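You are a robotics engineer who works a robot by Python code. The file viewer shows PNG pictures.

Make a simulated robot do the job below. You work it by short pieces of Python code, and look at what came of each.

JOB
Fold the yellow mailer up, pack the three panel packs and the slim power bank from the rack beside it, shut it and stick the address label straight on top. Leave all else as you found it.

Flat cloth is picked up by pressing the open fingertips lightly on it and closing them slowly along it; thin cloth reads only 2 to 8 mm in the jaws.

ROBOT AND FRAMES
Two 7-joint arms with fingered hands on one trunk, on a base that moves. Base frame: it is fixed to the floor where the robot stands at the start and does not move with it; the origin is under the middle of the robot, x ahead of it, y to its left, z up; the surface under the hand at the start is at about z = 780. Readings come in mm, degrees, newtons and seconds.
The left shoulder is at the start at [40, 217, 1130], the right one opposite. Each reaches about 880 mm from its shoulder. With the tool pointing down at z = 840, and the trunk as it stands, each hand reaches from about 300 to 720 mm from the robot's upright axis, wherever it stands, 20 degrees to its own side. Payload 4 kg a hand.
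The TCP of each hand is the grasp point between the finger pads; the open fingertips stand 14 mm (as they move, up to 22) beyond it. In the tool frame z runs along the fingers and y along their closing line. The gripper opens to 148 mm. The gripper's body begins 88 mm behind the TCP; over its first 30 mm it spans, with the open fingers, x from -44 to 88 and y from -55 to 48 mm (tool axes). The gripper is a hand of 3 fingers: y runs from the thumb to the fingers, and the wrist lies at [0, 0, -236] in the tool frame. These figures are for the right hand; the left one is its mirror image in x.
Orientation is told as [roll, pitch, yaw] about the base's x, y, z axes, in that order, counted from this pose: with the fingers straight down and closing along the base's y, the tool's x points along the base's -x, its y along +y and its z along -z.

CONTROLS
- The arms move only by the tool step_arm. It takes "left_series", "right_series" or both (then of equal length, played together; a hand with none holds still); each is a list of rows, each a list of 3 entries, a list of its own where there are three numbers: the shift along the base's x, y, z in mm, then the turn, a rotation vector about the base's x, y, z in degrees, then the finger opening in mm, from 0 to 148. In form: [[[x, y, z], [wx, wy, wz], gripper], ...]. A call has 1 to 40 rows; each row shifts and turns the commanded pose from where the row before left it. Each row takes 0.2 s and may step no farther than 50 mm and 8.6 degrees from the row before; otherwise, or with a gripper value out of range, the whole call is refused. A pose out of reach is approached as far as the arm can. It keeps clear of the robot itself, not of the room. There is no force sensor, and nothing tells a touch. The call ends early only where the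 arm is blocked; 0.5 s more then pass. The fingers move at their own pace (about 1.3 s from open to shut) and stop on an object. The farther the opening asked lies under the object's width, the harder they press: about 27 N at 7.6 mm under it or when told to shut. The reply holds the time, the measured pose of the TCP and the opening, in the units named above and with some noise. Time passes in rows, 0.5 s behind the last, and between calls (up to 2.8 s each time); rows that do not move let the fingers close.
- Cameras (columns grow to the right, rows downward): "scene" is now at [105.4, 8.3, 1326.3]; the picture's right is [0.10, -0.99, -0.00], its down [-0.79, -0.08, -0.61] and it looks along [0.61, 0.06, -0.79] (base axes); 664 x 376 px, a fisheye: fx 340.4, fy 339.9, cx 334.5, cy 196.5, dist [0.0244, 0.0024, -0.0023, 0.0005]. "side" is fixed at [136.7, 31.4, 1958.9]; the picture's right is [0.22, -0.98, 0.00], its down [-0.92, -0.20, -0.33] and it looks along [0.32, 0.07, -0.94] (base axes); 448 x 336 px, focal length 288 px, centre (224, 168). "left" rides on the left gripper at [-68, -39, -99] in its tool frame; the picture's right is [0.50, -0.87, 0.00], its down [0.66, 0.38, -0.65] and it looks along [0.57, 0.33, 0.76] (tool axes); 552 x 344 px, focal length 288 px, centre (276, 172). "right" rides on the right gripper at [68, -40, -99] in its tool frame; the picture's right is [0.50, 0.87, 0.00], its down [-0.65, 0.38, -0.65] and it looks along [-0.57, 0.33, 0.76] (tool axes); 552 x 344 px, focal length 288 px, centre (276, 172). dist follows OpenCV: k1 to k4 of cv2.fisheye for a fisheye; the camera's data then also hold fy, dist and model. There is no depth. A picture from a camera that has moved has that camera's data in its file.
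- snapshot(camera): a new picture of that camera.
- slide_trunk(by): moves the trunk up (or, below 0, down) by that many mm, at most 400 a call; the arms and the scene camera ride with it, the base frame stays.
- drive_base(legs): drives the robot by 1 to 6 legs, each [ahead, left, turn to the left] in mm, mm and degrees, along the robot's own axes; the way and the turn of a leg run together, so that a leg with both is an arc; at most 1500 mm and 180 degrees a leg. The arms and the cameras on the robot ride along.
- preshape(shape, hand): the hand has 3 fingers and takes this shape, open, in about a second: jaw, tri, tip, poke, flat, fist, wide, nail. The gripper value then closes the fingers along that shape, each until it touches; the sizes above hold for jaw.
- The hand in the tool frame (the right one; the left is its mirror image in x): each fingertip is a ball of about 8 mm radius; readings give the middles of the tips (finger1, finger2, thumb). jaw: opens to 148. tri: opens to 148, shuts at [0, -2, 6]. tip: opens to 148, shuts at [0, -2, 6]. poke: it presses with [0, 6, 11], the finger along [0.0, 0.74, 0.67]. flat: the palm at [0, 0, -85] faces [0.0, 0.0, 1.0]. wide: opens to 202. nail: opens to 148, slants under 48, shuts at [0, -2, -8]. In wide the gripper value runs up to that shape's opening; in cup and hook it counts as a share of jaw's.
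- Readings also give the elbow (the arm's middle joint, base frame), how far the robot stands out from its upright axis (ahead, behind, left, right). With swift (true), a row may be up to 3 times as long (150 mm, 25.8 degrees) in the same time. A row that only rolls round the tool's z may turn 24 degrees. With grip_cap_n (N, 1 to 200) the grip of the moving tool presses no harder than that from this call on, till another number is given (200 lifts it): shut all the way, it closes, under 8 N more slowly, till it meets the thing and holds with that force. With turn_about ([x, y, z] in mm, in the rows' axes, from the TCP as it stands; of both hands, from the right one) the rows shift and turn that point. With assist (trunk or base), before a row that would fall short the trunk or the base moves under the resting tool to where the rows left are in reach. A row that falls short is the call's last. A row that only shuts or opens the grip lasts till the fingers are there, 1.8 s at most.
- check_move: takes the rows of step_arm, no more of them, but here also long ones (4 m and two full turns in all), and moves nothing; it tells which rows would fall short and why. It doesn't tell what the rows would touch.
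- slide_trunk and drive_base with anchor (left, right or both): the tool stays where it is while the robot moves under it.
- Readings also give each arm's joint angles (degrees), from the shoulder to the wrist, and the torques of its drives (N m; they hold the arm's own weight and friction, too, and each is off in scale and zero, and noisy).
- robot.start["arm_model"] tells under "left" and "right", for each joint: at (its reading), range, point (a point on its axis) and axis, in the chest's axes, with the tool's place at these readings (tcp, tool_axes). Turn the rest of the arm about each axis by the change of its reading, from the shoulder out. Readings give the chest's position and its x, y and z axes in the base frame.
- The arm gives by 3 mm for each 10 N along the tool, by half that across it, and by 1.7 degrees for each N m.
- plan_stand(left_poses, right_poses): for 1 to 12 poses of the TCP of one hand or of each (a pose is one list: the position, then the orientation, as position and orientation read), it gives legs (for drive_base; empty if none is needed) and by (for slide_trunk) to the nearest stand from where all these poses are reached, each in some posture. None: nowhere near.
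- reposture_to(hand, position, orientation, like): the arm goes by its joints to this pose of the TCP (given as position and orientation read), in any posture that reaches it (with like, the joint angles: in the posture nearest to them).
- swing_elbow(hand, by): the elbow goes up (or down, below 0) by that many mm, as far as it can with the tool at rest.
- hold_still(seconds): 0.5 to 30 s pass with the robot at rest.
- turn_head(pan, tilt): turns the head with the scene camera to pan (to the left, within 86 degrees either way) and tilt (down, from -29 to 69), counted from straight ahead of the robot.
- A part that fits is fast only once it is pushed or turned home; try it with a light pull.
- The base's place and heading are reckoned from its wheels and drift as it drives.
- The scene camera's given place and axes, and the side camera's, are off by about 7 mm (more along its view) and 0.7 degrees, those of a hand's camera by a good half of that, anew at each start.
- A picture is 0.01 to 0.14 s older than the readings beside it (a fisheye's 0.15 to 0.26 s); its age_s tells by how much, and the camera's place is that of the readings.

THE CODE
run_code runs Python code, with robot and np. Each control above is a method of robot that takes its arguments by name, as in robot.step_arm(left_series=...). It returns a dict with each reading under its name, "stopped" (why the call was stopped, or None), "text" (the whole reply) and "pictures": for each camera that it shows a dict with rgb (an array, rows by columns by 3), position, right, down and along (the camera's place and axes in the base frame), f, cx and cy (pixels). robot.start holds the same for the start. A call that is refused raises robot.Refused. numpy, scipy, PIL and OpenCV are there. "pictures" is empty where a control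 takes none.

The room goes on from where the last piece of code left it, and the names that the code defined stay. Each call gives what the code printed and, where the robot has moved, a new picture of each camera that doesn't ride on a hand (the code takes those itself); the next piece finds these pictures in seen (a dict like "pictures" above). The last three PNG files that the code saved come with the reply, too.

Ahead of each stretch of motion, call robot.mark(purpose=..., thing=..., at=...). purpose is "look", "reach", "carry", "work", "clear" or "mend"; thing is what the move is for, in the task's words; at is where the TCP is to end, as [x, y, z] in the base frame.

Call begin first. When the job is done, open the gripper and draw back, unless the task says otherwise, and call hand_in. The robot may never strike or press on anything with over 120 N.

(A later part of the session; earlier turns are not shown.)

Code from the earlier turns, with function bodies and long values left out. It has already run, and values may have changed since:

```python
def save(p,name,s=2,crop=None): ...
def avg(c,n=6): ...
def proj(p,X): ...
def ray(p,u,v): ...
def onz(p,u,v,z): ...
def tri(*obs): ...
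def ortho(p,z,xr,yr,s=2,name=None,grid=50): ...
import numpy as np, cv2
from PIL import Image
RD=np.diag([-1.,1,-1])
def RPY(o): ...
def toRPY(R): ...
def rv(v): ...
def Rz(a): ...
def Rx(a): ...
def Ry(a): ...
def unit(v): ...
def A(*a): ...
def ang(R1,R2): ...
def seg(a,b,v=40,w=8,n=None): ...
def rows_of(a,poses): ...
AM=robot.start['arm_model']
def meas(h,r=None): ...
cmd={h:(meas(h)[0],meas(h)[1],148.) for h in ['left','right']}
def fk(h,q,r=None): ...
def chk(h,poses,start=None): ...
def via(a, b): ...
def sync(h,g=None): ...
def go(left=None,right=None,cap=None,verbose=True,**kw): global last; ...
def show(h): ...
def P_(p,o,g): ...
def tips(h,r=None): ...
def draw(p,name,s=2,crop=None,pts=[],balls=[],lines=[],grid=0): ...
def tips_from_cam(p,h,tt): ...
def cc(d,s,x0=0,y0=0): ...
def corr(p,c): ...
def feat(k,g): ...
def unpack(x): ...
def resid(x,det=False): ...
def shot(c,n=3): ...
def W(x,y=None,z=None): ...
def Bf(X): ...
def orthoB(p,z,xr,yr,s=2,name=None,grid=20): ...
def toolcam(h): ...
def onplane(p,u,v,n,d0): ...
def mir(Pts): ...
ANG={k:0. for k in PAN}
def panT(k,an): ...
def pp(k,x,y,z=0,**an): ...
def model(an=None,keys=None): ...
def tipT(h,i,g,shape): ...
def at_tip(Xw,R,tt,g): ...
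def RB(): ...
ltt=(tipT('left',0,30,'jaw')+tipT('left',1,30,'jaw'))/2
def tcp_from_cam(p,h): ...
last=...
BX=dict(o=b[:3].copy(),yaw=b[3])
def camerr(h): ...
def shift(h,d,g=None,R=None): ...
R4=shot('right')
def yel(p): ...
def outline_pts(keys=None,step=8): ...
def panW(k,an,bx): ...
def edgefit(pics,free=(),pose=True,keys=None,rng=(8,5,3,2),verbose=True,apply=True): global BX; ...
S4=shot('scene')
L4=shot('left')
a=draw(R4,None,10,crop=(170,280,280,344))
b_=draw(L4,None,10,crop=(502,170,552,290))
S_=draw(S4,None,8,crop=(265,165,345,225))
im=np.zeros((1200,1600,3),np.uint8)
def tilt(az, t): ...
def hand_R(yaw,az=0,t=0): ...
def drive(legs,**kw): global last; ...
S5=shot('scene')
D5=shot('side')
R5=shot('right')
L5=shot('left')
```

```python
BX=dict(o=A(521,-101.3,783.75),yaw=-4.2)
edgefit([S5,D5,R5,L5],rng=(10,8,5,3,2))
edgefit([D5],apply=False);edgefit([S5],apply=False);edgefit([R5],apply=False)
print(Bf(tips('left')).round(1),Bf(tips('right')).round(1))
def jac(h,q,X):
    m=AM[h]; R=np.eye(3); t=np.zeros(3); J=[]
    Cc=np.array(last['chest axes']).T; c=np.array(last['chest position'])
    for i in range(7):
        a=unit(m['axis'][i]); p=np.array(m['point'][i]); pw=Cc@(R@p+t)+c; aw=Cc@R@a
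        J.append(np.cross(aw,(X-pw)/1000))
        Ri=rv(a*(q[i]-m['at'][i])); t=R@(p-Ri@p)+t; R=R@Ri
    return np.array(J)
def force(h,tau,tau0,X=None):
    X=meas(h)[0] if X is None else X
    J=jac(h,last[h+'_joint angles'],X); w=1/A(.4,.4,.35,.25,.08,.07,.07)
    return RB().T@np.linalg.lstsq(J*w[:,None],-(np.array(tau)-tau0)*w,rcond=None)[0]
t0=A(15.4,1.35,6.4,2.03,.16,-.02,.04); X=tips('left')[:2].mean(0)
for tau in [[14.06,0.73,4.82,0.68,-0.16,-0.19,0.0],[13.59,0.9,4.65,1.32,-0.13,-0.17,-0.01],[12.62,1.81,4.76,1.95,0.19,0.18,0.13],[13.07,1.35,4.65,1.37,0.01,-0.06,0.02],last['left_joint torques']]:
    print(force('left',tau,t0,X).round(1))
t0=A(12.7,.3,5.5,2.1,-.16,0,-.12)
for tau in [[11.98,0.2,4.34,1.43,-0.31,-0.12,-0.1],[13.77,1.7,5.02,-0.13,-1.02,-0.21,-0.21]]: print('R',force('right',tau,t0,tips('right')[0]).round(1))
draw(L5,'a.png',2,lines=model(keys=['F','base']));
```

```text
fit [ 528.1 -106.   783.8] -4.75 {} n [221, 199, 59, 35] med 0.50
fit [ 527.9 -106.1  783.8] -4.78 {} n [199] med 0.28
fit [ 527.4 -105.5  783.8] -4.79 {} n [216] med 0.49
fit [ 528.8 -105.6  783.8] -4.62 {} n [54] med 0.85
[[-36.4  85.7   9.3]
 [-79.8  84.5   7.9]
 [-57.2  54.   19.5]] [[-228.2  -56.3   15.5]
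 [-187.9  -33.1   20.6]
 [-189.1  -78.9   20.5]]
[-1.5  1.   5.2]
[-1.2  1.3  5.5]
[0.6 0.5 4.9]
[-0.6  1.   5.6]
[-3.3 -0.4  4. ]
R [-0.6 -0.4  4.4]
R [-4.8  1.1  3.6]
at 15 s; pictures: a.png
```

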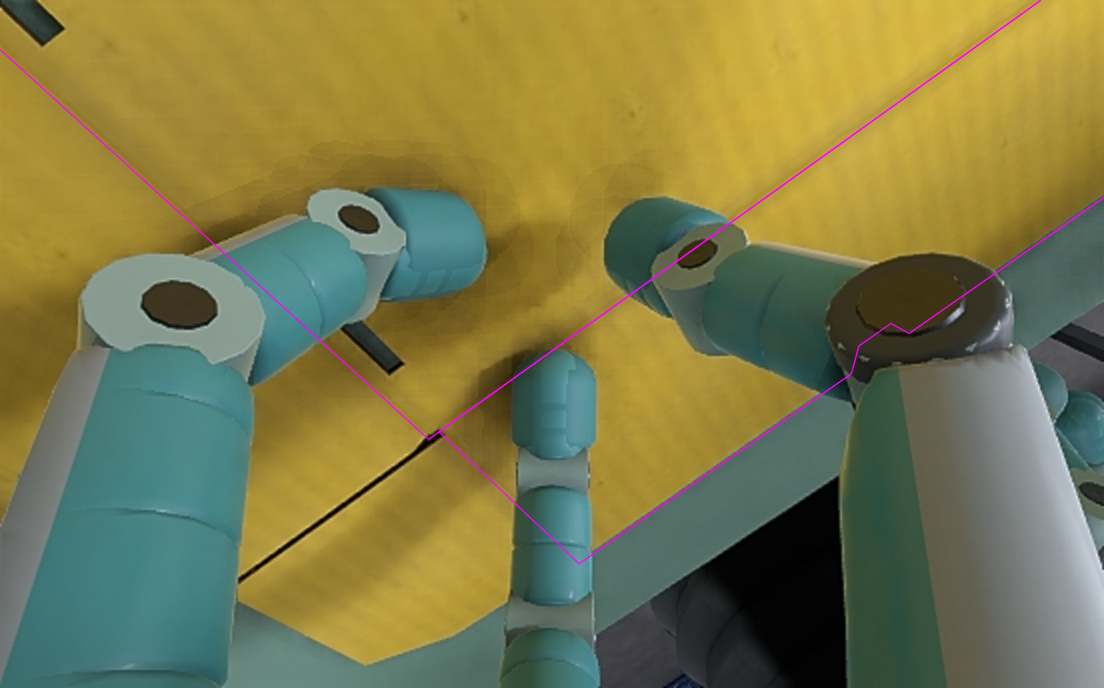

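```python
# readings after the drive define the commanded poses' offset
for h,e in (('left',A(-1.3,-0.3,0)),('right',A(-0.5,1.2,0))):
    d=meas(h)[0]-cmd[h][0]-e; d[2]=0; cmd[h]=(cmd[h][0]+d,cmd[h][1],cmd[h][2])
robot.mark(purpose='work',thing='yellow mailer',at=list(cmd['left'][0]+RB()@A(-72,0,-2)))
a=shift('left',RB()@A(-3,0,-2))
go([a]+seg(a,(a[0]+RB()@A(-22,0,0),a[1],a[2]),n=3))
print(force('left',last['left_joint torques'],A(15.4,1.35,6.4,2.03,.16,-.02,.04),tips('left')[:2].mean(0)).round(1))
S5=shot('scene');D5=shot('side');R5=shot('right');L5=shot('left')
draw(R5,'a.png',2,lines=model(keys=['F','base']));
```

```text
left t 16.2 pos [455.7 -20.9 801.1] err [2.  0.3 5.6] rpy [-20.0, -0.5, -4.9] dang 0.6 gap 29.8 tips [[-19.9, 11.6, 6.2], [19.4, 12.1, 5.2], [-0.3, -23.2, 6.1]] q [65.1, 35.2, -73.3, 105.0, -129.3, 93.5, -53.5]
[1.6 1.1 6.7]
at 16 s; pictures: scene, side, a.png
```

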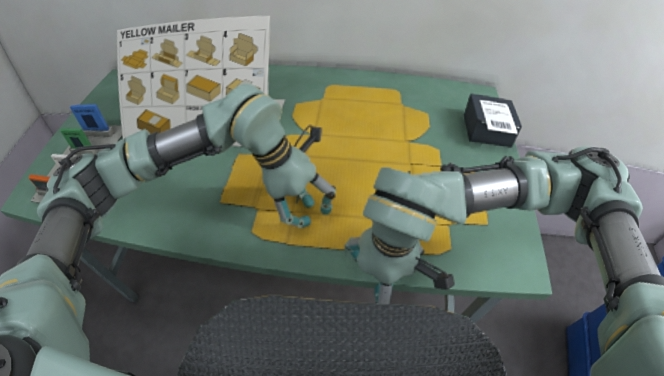

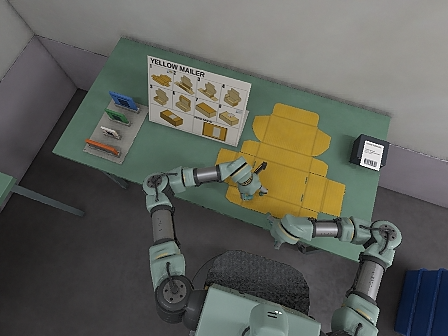

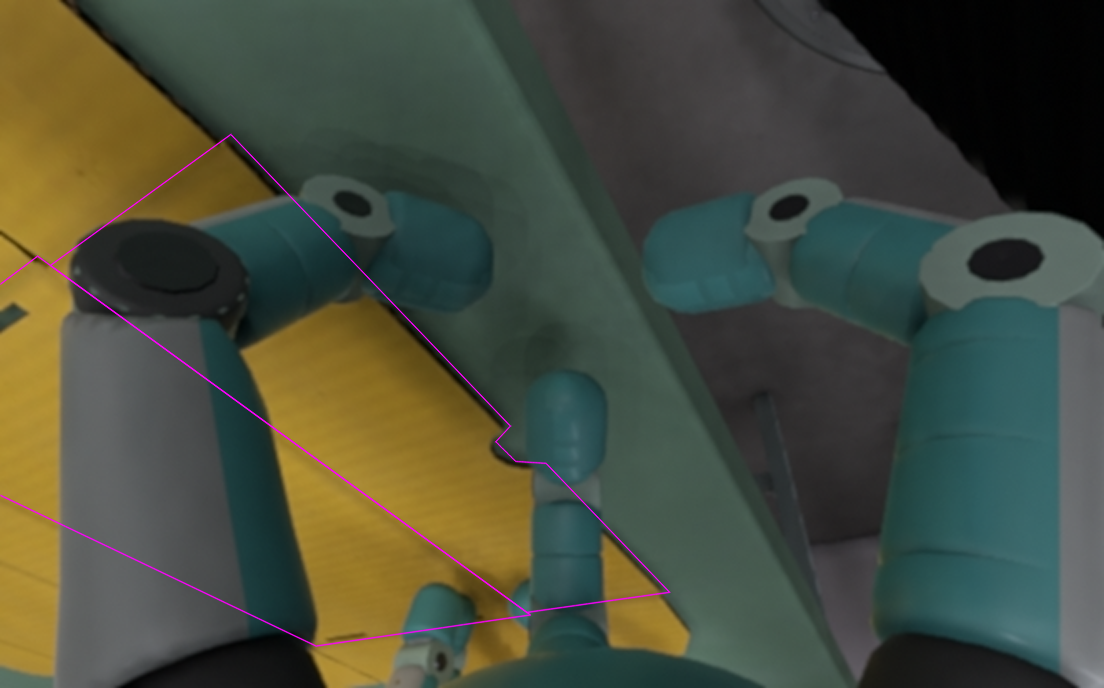

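```python
edgefit([S5,D5,R5,L5])
robot.mark(purpose='mend',thing='yellow mailer front wall',at=[372,-145,800])
Rl=RB()@Rx(-20)@RD
l0=shift('left',[0,0,12])
l1=at_tip(W(10,75,16),Rl,ltt,30); l2=at_tip(W(10,75,3.5),Rl,ltt,30)
Rr=hand_R(30,180,33); rtt=tipT('right',0,52,'nail')
r1=at_tip(W(-170,-55,14),Rr,rtt,52)
go([l0]+seg(l0,l1,n=2)+seg(l1,l2,n=2),seg(cmd['right'],r1,n=5))
print(Bf(tips('left')).round(1),Bf(tips('right')).round(1),last['right_joint torques'])
R6=shot('right'); draw(R6,'a.png',3,lines=model(keys=['F','base']),balls=tips('right'));
```

```text
fit [ 529.9 -105.9  783.8] -5.16 {} n [218, 205, 52, 31] med 0.43
left t 17.8 pos [546.  -40.6 802.1] err [0.2 0.3 5. ] rpy [-20.0, 0.1, -4.8] dang 0.4 gap 29.5 tips [[-20.0, 11.7, 6.0], [19.7, 11.5, 5.8], [-0.3, -23.2, 6.1]] q [70.5, 25.5, -74.5, 79.3, -123.5, 92.9, -68.6]
right t 17.8 pos [ 382.2 -145.9  821.2] err [ 1.1  1.7 -0.5] rpy [-17.8, -27.9, 29.6] dang 0.4 gap 50.3 tips [[29.7, 17.0, -5.9], [-30.2, 17.4, -5.7], [0.3, -33.7, -5.5]] q [100.2, 8.3, -126.1, 135.2, -163.9, 98.5, 168.2]
[[30.1 75.5  8.7]
 [-9.6 75.1  9. ]
 [10.6 42.6 20.6]] [[-175.5  -53.5   23.9]
 [-132.1  -22.9   51.7]
 [-132.4  -82.4   51. ]] [14.24, 1.63, 4.96, 0.59, -0.38, 0.15, -0.27]
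at 18 s; pictures: scene, side, a.png
```

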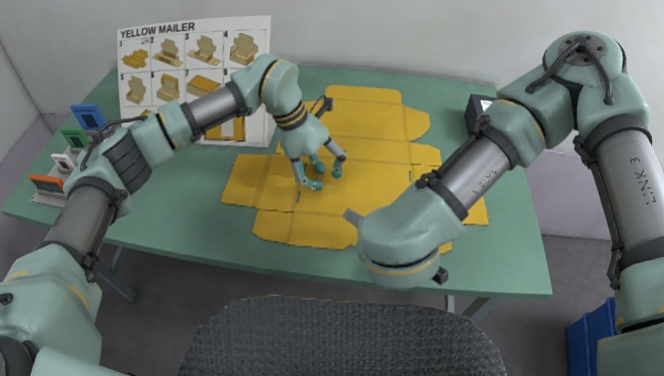

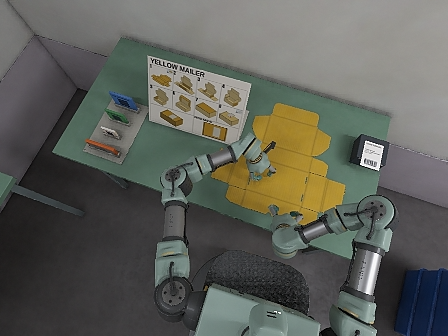

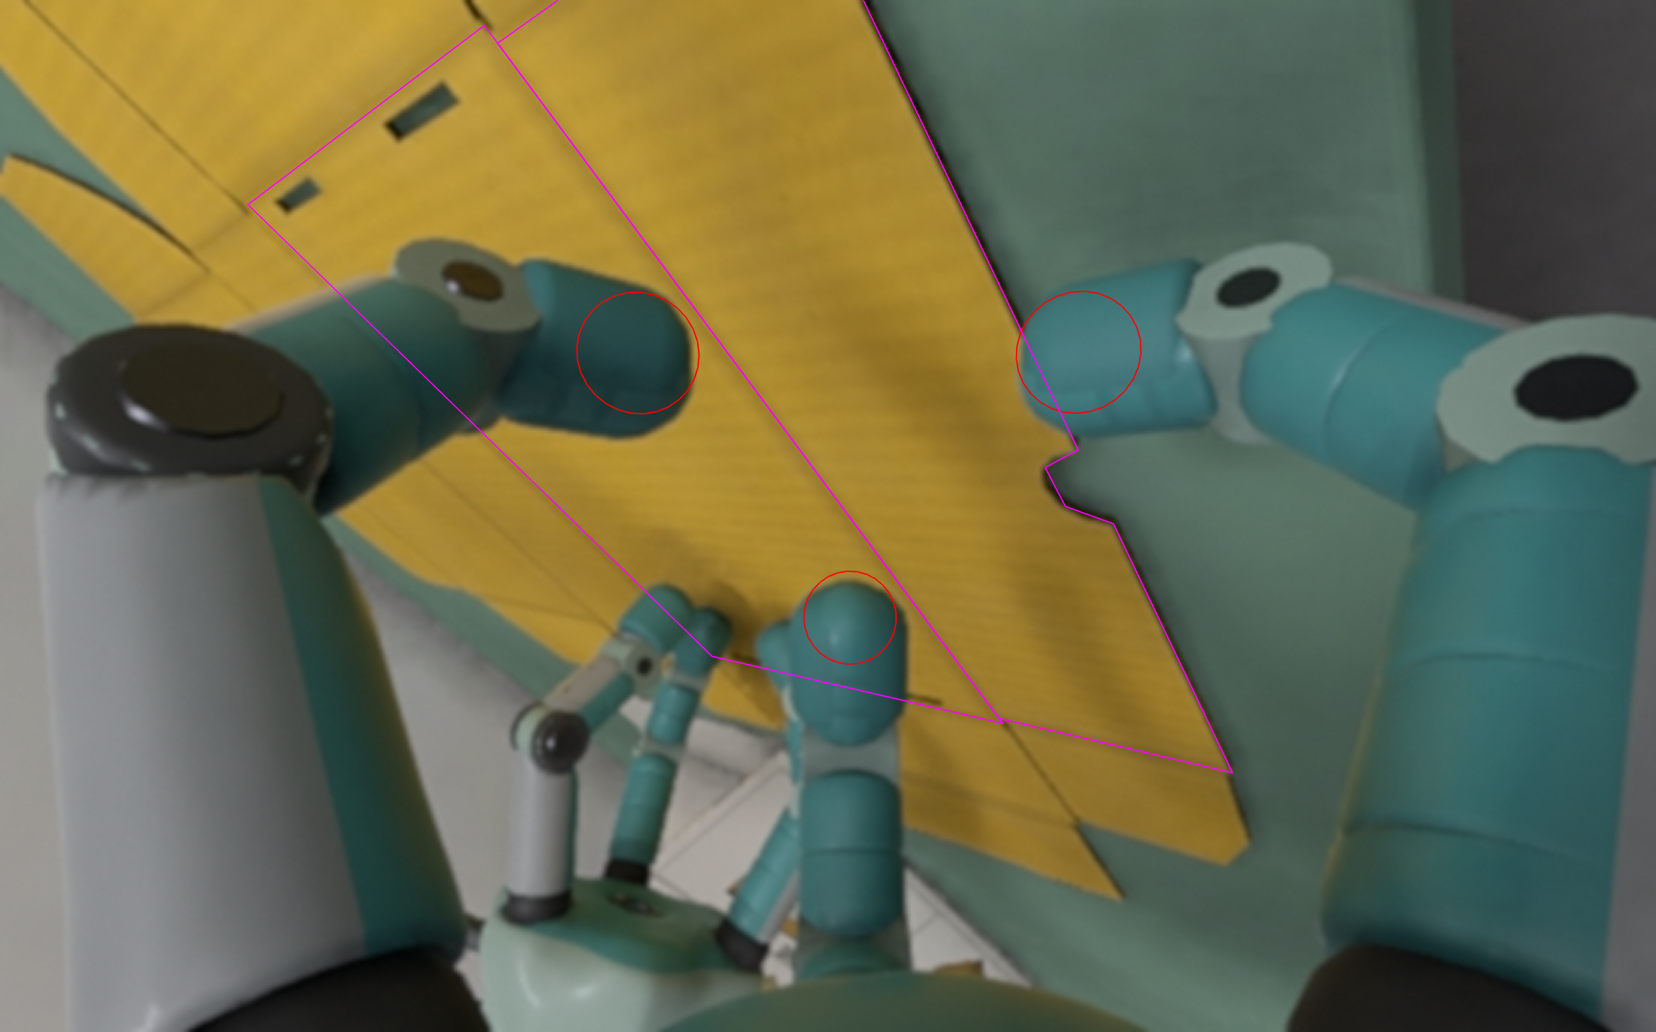

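```python
tc=toolcam('right')
def fplane(h,i,u,v,off):
    # radial/z coordinates of a joint cap of finger i
    sx=1 if h=='right' else -1
    e=[A(sx*.866,.5,0),A(-sx*.866,.5,0),A(0,-1,0)][i]; n=np.cross(e,[0,0,1]); t=toolcam(h)
    if n@t['position']<0: n=-n
    X=onplane(t,u,v,n,off); return np.round([X@e,X[2]],1)
for nm,i,uv,off in [('50 thumb PIP',2,(203,380),12),('50 thumb DIP',2,(472,280),9.5),('50 f1 PIP',0,(1577,388),12),('50 f1 DIP',0,(1248,287),9.5),
                    ('36 thumb PIP',2,(247,382),12),('36 thumb DIP',2,(527,305),9.5),('36 f1 PIP',0,(1511,388),12),('36 f1 DIP',0,(1184,311),9.5)]:
    print(nm,fplane('right',i,uv[0]/3,uv[1]/3,off))
print('open',fplane('right',0,998/2,111/2,9.5),fplane('right',0,1051/2,258/2,12))
print('jaw30',fplane('left',0,539/3,337/3,9.5),fplane('left',0,277/3,464/3,12),fplane('left',2,1046/3,380/3,9.5))
print(last['right_elbow'],last['left_elbow'])
```

```text
50 thumb PIP [ 64.4 -49.2]
50 thumb DIP [ 53.6 -17.1]
50 f1 PIP [ 65.5 -51.5]
50 f1 DIP [ 53.5 -18.9]
36 thumb PIP [ 62.1 -47.7]
36 thumb DIP [ 47.6 -17. ]
36 f1 PIP [ 62.5 -49.1]
36 f1 DIP [ 47. -18.]
open [ 77.9 -17.7] [ 65.5 -51.4]
jaw30 [ 39.4 -12.6] [ 50.8 -45.5] [ 33.3 -16.1]
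[359.0, -345.8, 1176.8] [365.5, 251.1, 1021.0]
at 18 s; pictures: none, as the robot has not moved
```

```python
Rr=hand_R(30,180,6); gN=66; rtt=A(42*.866,21,-2.5)
r1=at_tip(W(-168,-55,13),Rr,rtt,gN)
go(None,seg(cmd['right'],r1,n=4))
print(Bf(tips('right')).round(1),last['right_joint torques'],last['right_elbow'])
R6=shot('right'); draw(R6,'a.png',3,lines=model(keys=['F','base']),balls=tips('right'));
```

```text
right t 19.1 pos [ 400.4 -148.4  799. ] err [0.9 0.9 0.3] rpy [-2.6, -5.0, 25.0] dang 0.5 gap 64.6 tips [[35.4, 19.1, 2.3], [-35.1, 20.3, 1.4], [0.0, -40.8, 2.7]] q [94.0, 18.8, -112.7, 113.8, -125.3, 82.2, 134.8]
[[-164.9  -55.2    9. ]
 [-104.9  -18.9   16. ]
 [-104.6  -89.3   14.4]] [14.51, 0.17, 6.3, 0.97, -0.3, 0.03, -0.11] [345.4, -403.1, 1137.8]
at 19 s; pictures: scene, side, a.png
```

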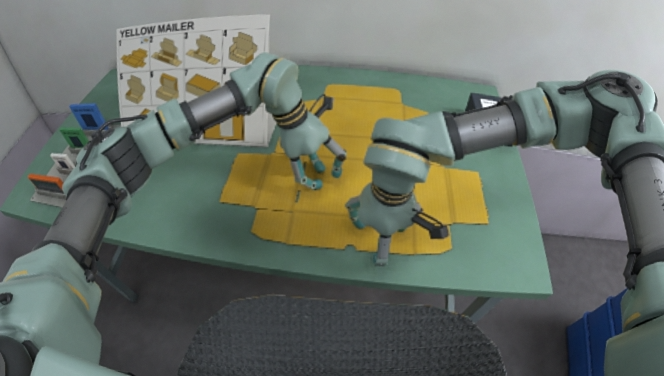

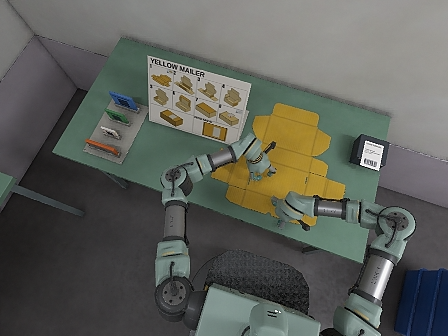

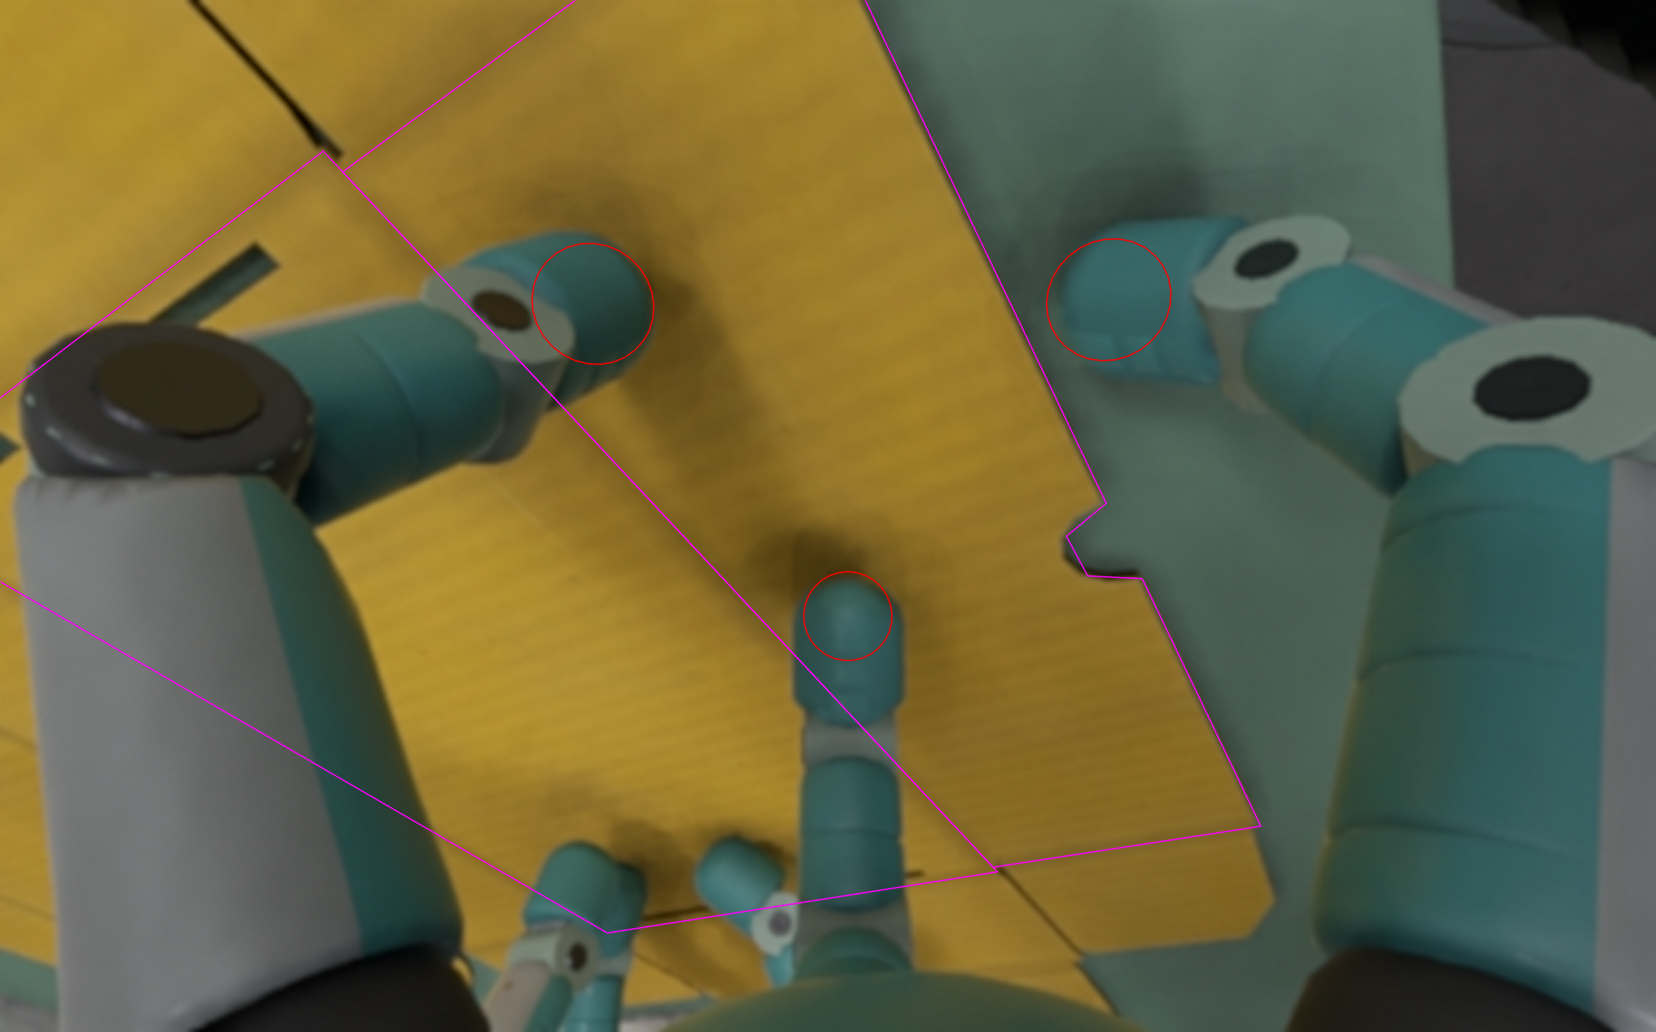

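```python
print(fplane('right',0,1266/3,258/3,9.5))
t0r=np.array(last['right_joint torques'])
go(None,seg(cmd['right'],shift('right',[0,0,-4.5]),n=2))
print(Bf(tips('right')).round(1),force('right',last['right_joint torques'],t0r,tips('right')[0]).round(1))
```

```text
[ 56.8 -15.3]
right t 19.9 pos [ 400.1 -148.3  795.7] err [0.6 1.  1.5] rpy [-2.6, -5.0, 25.0] dang 0.5 gap 65.8 tips [[35.0, 20.9, 2.0], [-35.1, 20.3, 1.4], [0.0, -40.8, 2.7]] q [93.5, 18.8, -112.9, 113.7, -125.8, 82.1, 134.9]
[[-165.8  -53.4    6. ]
 [-105.2  -18.8   12.7]
 [-104.9  -89.3   11.1]] [-0.6  0.5  2.2]
at 20 s; pictures: scene, side
```

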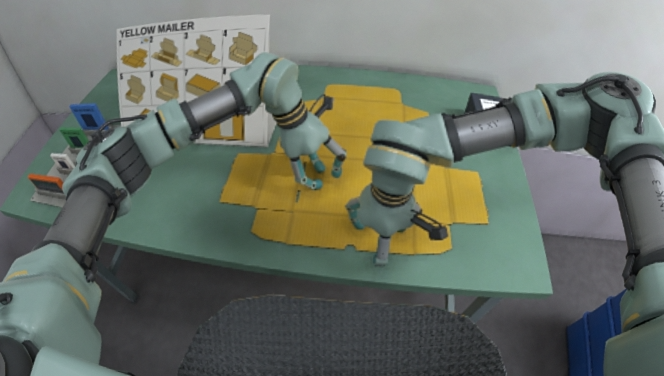

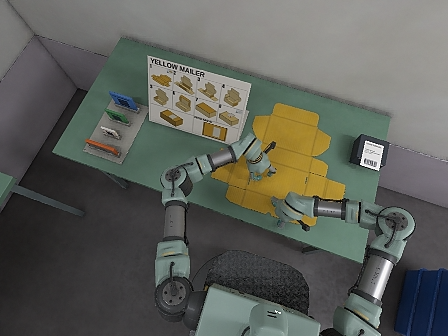

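```python
robot.mark(purpose='work',thing='yellow mailer front wall',at=list(cmd['right'][0]+RB()@A(13,0,0)))
go(None,seg(cmd['right'],shift('right',RB()@A(13,0,-0.3)),n=4))
print(Bf(tips('right')).round(1),force('right',last['right_joint torques'],t0r,tips('right')[0]).round(1))
R6=shot('right'); L6=shot('left'); draw(R6,'a.png',3,lines=model(keys=['F','base']));
```

```text
right t 21.3 pos [ 411.1 -149.8  795.7] err [-1.3  0.7  1.8] rpy [-2.6, -4.9, 25.0] dang 0.5 gap 65.8 tips [[37.5, 20.8, 1.4], [-35.1, 20.3, 1.4], [0.0, -40.8, 2.7]] q [93.5, 18.8, -112.7, 111.0, -124.3, 81.7, 132.2]
[[-156.9  -55.2    6.4]
 [ -94.1  -19.3   12.6]
 [ -93.8  -89.8   11.1]] [-2.3  0.6  1.9]
at 21 s; pictures: scene, side, a.png
```

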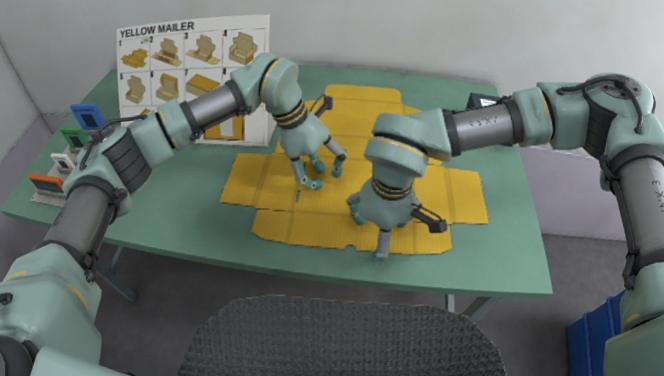

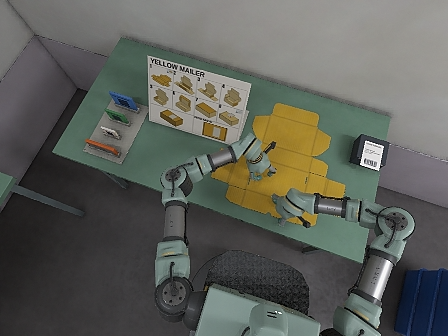

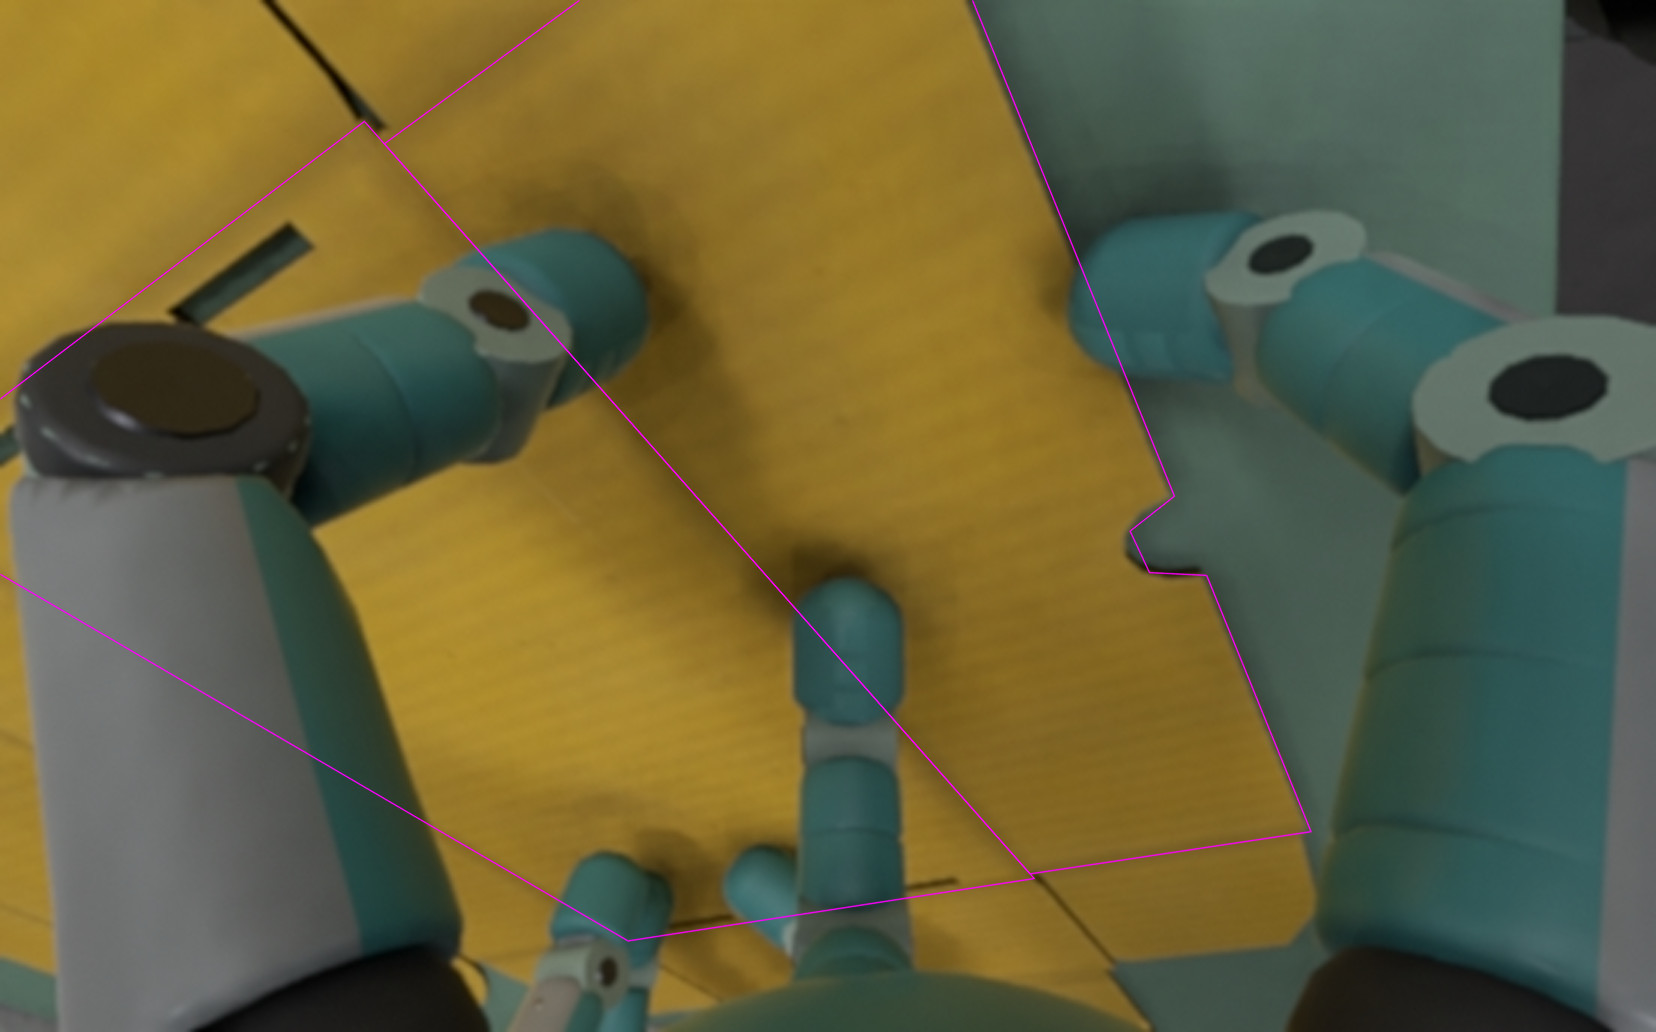

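```python
c0=cmd['right']
ps=[(c0[0]+RB()@A(dx,0,dz),c0[1],c0[2]) for dx,dz in [(1,0),(2,0),(2.2,1.2),(2.4,2.5),(2.6,4),(2.8,6),(3,8)]]
robot.mark(purpose='work',thing='yellow mailer front wall',at=list(ps[-1][0]))
go(None,ps)
print(Bf(tips('right')).round(1),force('right',last['right_joint torques'],t0r,tips('right')[0]).round(1))
R7=shot('right'); L7=shot('left');S7=shot('scene'); draw(R7,'a.png',3,lines=model(keys=['F','base']));
edgefit([S7,R7,L7],free=['F'],apply=False);
```

```text
right t 23.3 pos [ 415.9 -148.2  801.9] err [0.5 2.5 0. ] rpy [-2.7, -5.1, 25.0] dang 0.3 gap 65.9 tips [[34.5, 20.1, 2.4], [-35.1, 20.3, 1.4], [0.0, -40.8, 2.7]] q [94.3, 18.9, -112.3, 111.0, -123.8, 82.1, 131.6]
[[-149.2  -52.3   11.8]
 [ -89.5  -17.3   18.9]
 [ -89.1  -87.7   17.4]] [-0.2  0.5 -1.9]
fit [ 532.3 -106.2  783.8] -4.51 {'F': np.float64(-0.9)} n [209, 80, 28] med 0.57
at 23 s; pictures: scene, side, a.png
```

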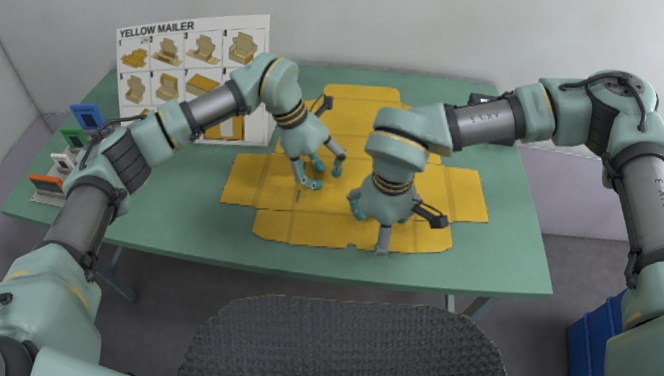

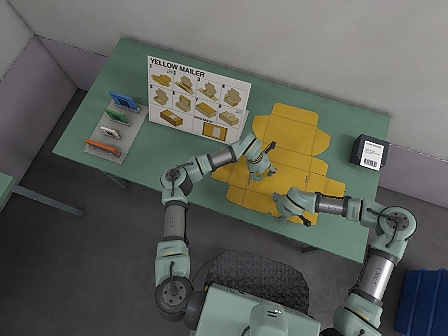

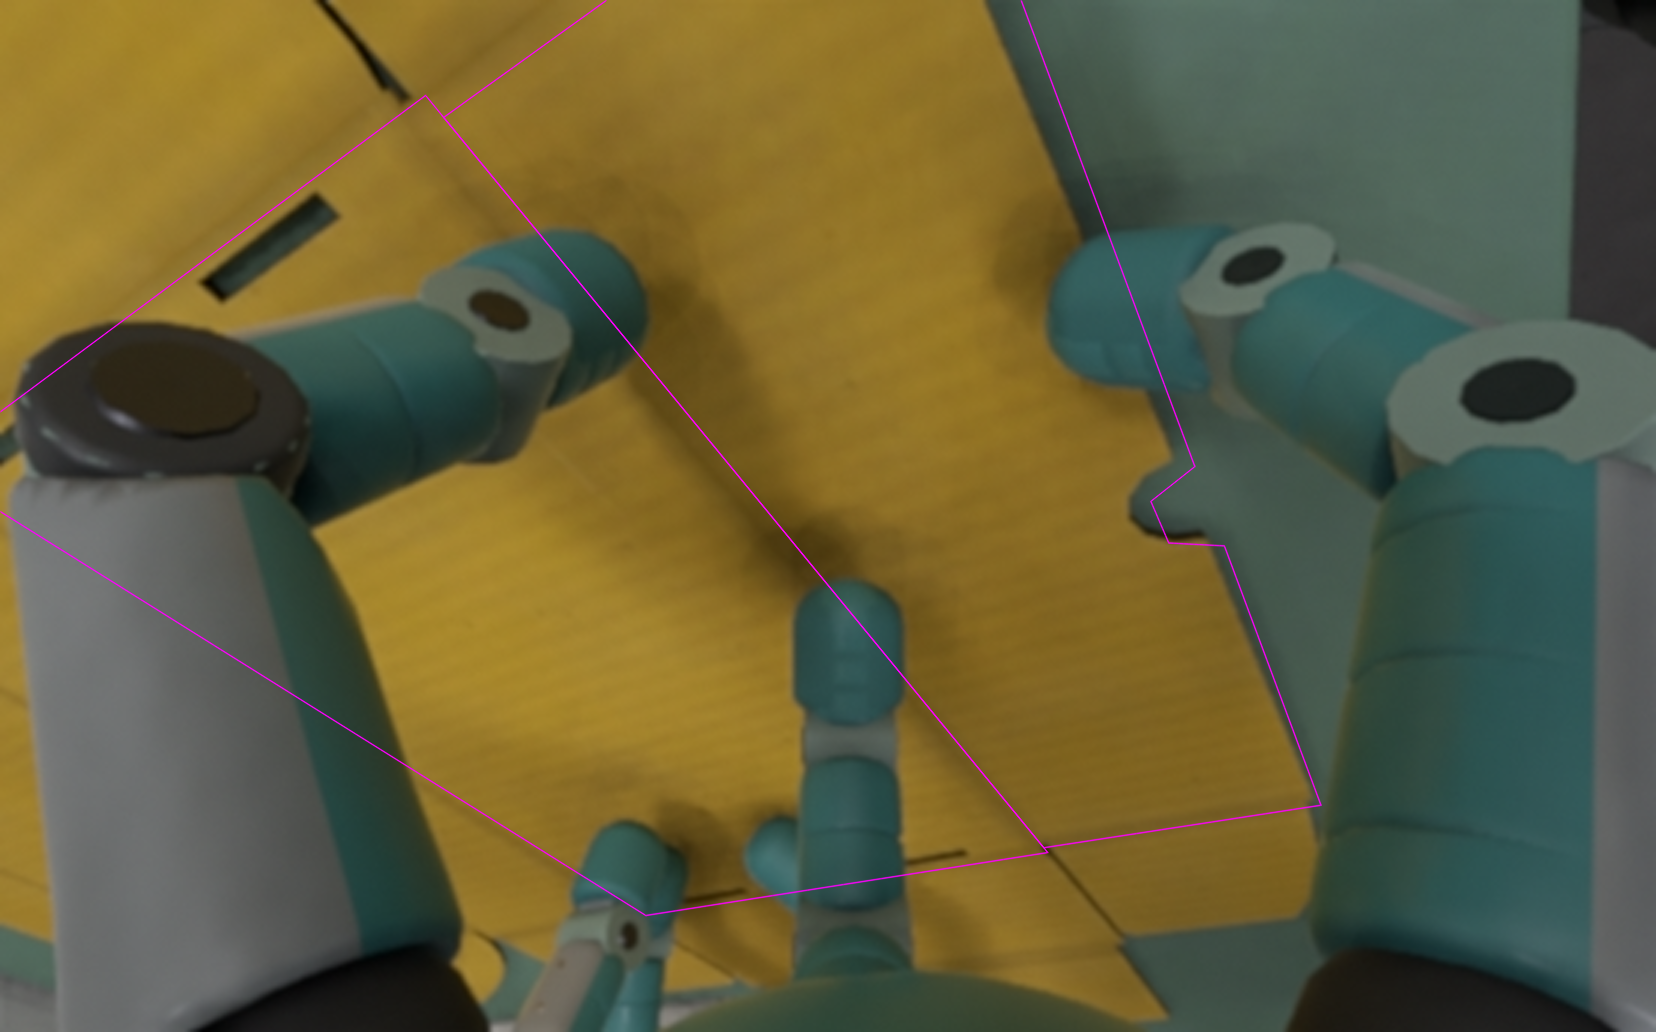

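```python
edgefit([S7,R7,L7,shot('side')]); ANG['F']=0
robot.mark(purpose='mend',thing='yellow mailer',at=list(W(50,105,6)))
Rl=hand_R(0)
l0=shift('left',[0,0,14]); l1=(W(50,105,26),Rl,148.); l2=(W(50,105,6),Rl,148.)
Rr=hand_R(30,180,5); gN=58; rtt=A(37.5*.866,18.7,-1.8)
r1=at_tip(W(-168,-60,14),Rr,rtt,gN); r2=at_tip(W(-166,-60,2.6),Rr,rtt,gN)
go([l0]+seg(l0,l1,n=4)+[l1]+seg(l1,l2,n=3),seg(cmd['right'],r1,n=3)+[r1]*3+seg(r1,r2,n=3))
print(Bf(tips('left')).round(1),Bf(tips('right')).round(1),force('right',last['right_joint torques'],t0r,tips('right')[0]).round(1),last['left_joint torques'])
R7=shot('right'); draw(R7,'a.png',2,lines=model(keys=['F','base']));
```

```text
fit [ 532.  -106.3  783.8] -4.55 {} n [204, 80, 26, 192] med 0.44
left t 25.5 pos [589.7  -7.9 796.1] err [-0.5 -2.3  6.4] rpy [-0.3, 0.0, -4.3] dang 0.4 gap 146.6 tips [[-70.5, 41.4, 6.3], [71.7, 40.4, 6.4], [-0.5, -83.2, 4.7]] q [80.0, 16.3, -88.6, 63.2, -129.5, 101.4, -74.3]
right t 25.5 pos [ 400.5 -156.4  789.1] err [ 1.4 -0.5  1.3] rpy [-2.2, -4.2, 25.4] dang 0.4 gap 56.1 tips [[31.6, 19.4, -1.7], [-31.3, 18.4, -2.1], [0.7, -37.1, -1.8]] q [93.2, 19.5, -114.0, 113.1, -124.8, 80.7, 133.7]
[[120.  144.4   5.8]
 [-22.2 142.8   5.7]
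 [ 50.6  19.5   8.1]] [[-164.2  -59.2    4. ]
 [-109.4  -28.8    9. ]
 [-109.5  -92.9    8.5]] [-0.2  0.1  0.5] [18.31, -0.24, 5.21, -0.21, -0.04, -0.08, -0.01]
at 26 s; pictures: scene, side, a.png
```

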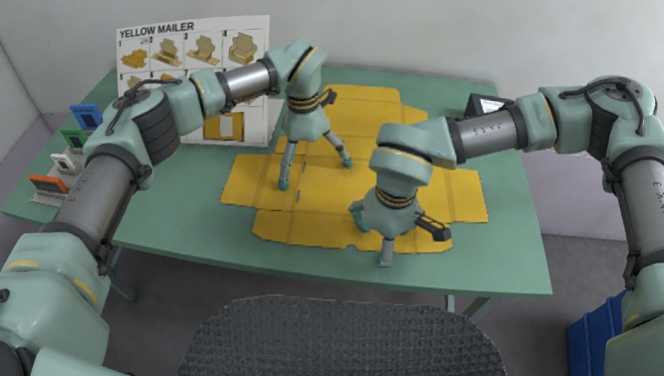

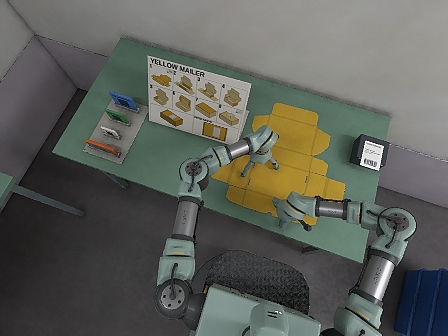

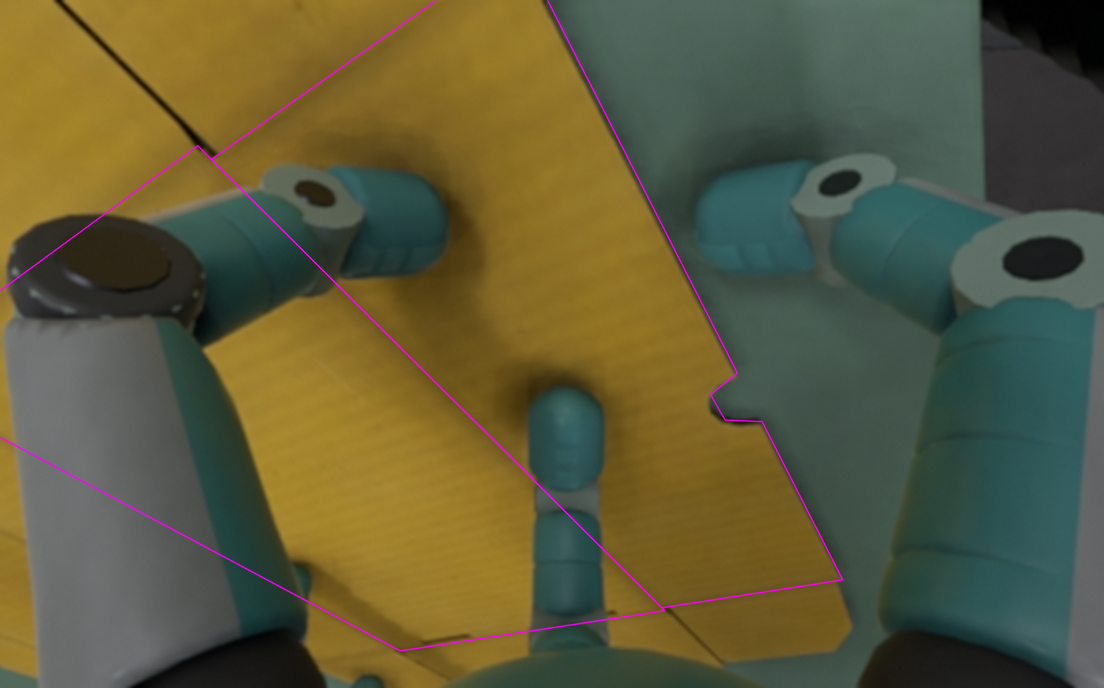

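```python
Rr=hand_R(30,180,8); gN=63; rtt=A(39.8*.866,19.9,0.8)
r1=at_tip(W(-164,-60,2.2),Rr,rtt,gN); r2=at_tip(W(-147,-60,2.0),Rr,rtt,gN)
robot.mark(purpose='work',thing='yellow mailer front wall',at=list(r2[0]))
go(None,seg(cmd['right'],r1,n=2)+seg(r1,r2,n=6))
print(Bf(tips('left')).round(1),Bf(tips('right')).round(1),force('right',last['right_joint torques'],t0r,tips('right')[0]).round(1),last['left_joint torques'])
R7=shot('right'); L7=shot('left');S7=shot('scene'); draw(R7,'a.png',3,lines=model(keys=['F','base']));
edgefit([S7,R7,L7],free=['F'],apply=False);
```

```text
right t 27.7 pos [ 418.8 -156.2  794.8] err [-1.1  1.4  2.7] rpy [-3.6, -6.1, 25.6] dang 0.9 gap 62.8 tips [[37.0, 19.5, 1.6], [-34.5, 20.0, 1.3], [0.5, -40.0, 1.0]] q [93.9, 19.3, -113.9, 111.2, -125.6, 80.5, 132.3]
[[121.1 146.3   7.1]
 [-21.2 144.4   6.4]
 [ 50.6  21.4   6.3]] [[-150.2  -60.3    4.3]
 [ -89.   -24.1   12.2]
 [ -89.4  -93.6   12.5]] [-5.4 -0.6  5.9] [18.2, -0.84, 5.27, 0.57, 0.39, 0.27, -0.09]
fit [ 535.5 -105.2  783.8] -3.92 {'F': np.float64(-0.4)} n [181, 58, 42] med 0.48
at 28 s; pictures: scene, side, a.png
```

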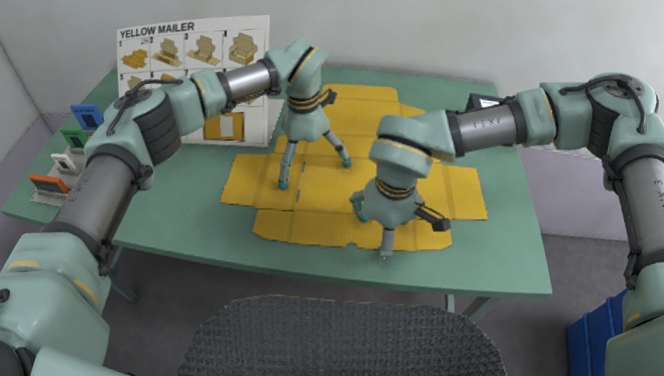

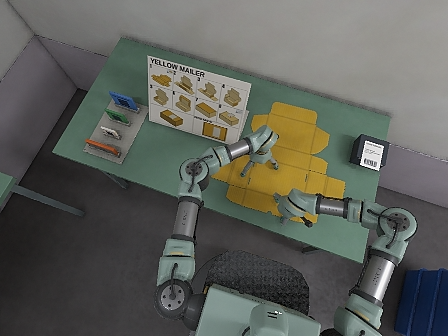

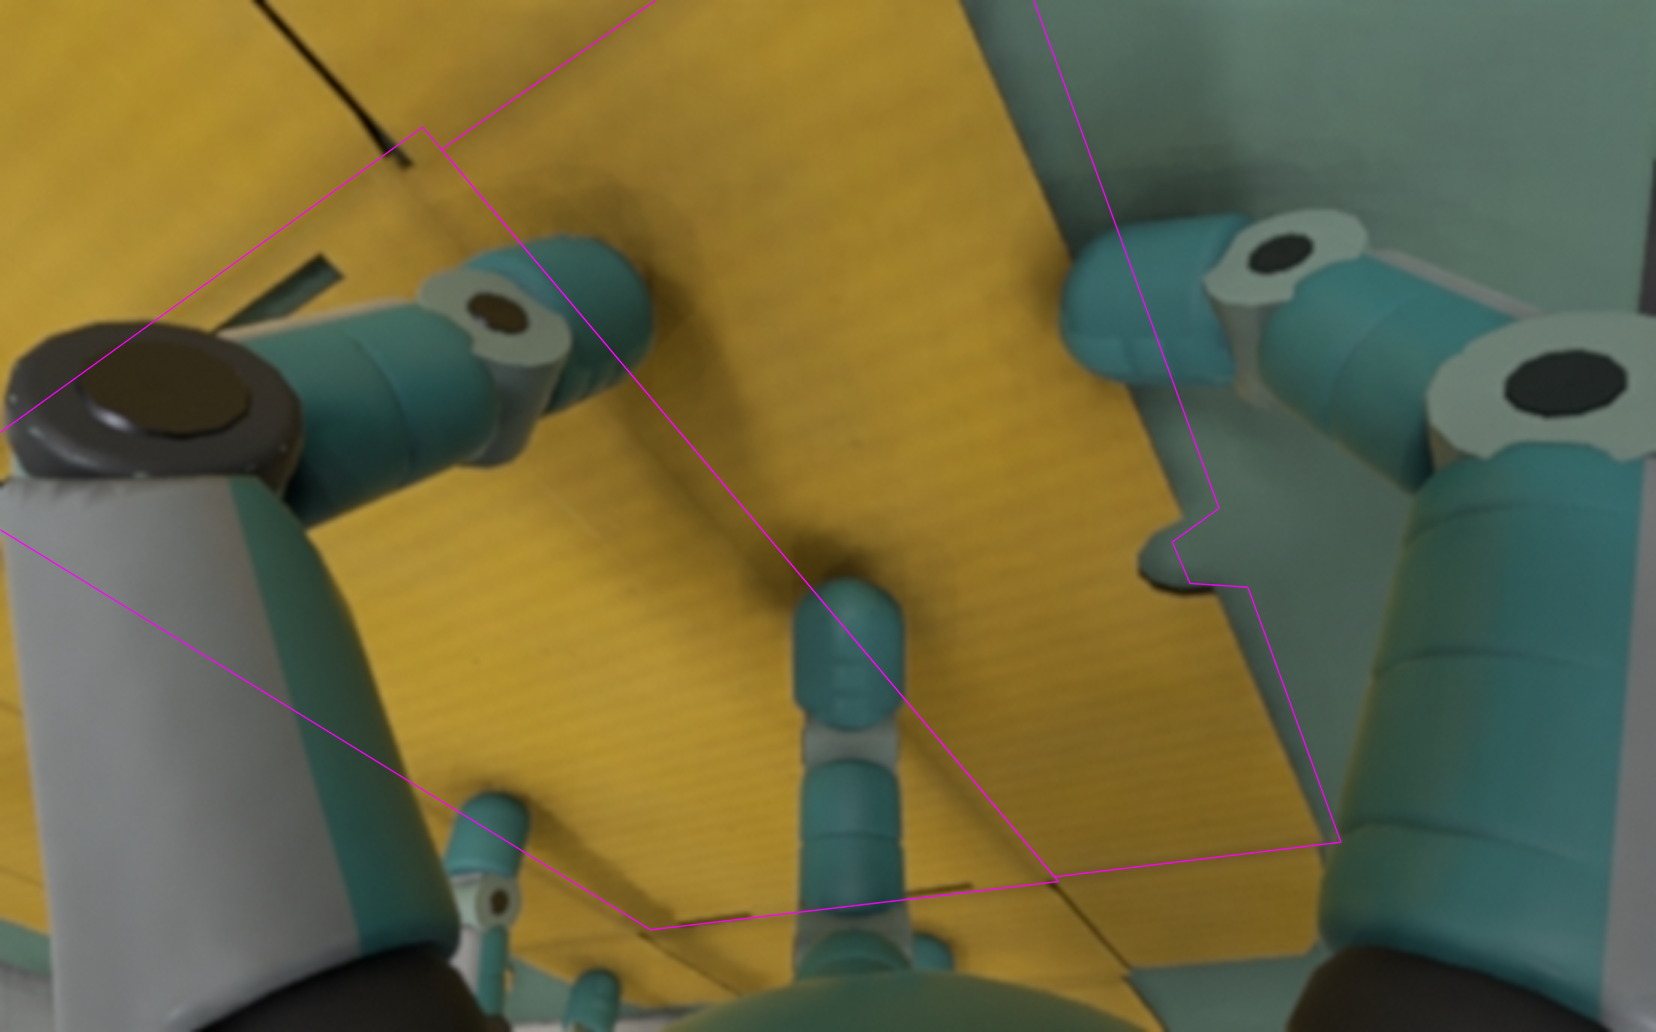

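```python
c0=cmd['right']
ps=[(c0[0]+RB()@A(dx,0,dz),c0[1],c0[2]) for dx,dz in [(0.5,1.5),(1,3),(1.3,4.5),(1.6,6),(2,8),(2.5,11)]]
go(None,ps)
print(Bf(tips('left')).round(1),Bf(tips('right')).round(1),force('right',last['right_joint torques'],t0r,tips('right')[0]).round(1),last['left_joint torques'])
R7=shot('right'); L7=shot('left');S7=shot('scene')
edgefit([S7,R7,L7,shot('side')],free=['F']); draw(R7,'a.png',2,lines=model(keys=['F','base']));
```

```text
right t 29.7 pos [ 424.1 -156.5  804.5] err [1.7 1.3 1.4] rpy [-3.7, -6.8, 25.8] dang 0.4 gap 62.6 tips [[33.6, 19.8, 0.8], [-34.5, 20.0, 1.3], [0.5, -40.0, 1.0]] q [95.0, 19.6, -113.5, 111.6, -125.5, 81.0, 132.1]
[[122.3 145.9   6.2]
 [-19.9 144.1   5.3]
 [ 51.5  22.8   5.7]] [[-142.1  -58.3   14.7]
 [ -83.8  -23.9   22.3]
 [ -84.   -93.4   22.3]] [-0.2  0.8 -2.5] [17.67, -0.76, 4.65, 1.18, 0.46, 0.24, -0.04]
fit [ 539.3 -105.9  783.8] -2.81 {'F': np.float64(0.1)} n [184, 62, 40, 184] med 0.40
at 30 s; pictures: scene, side, a.png
```

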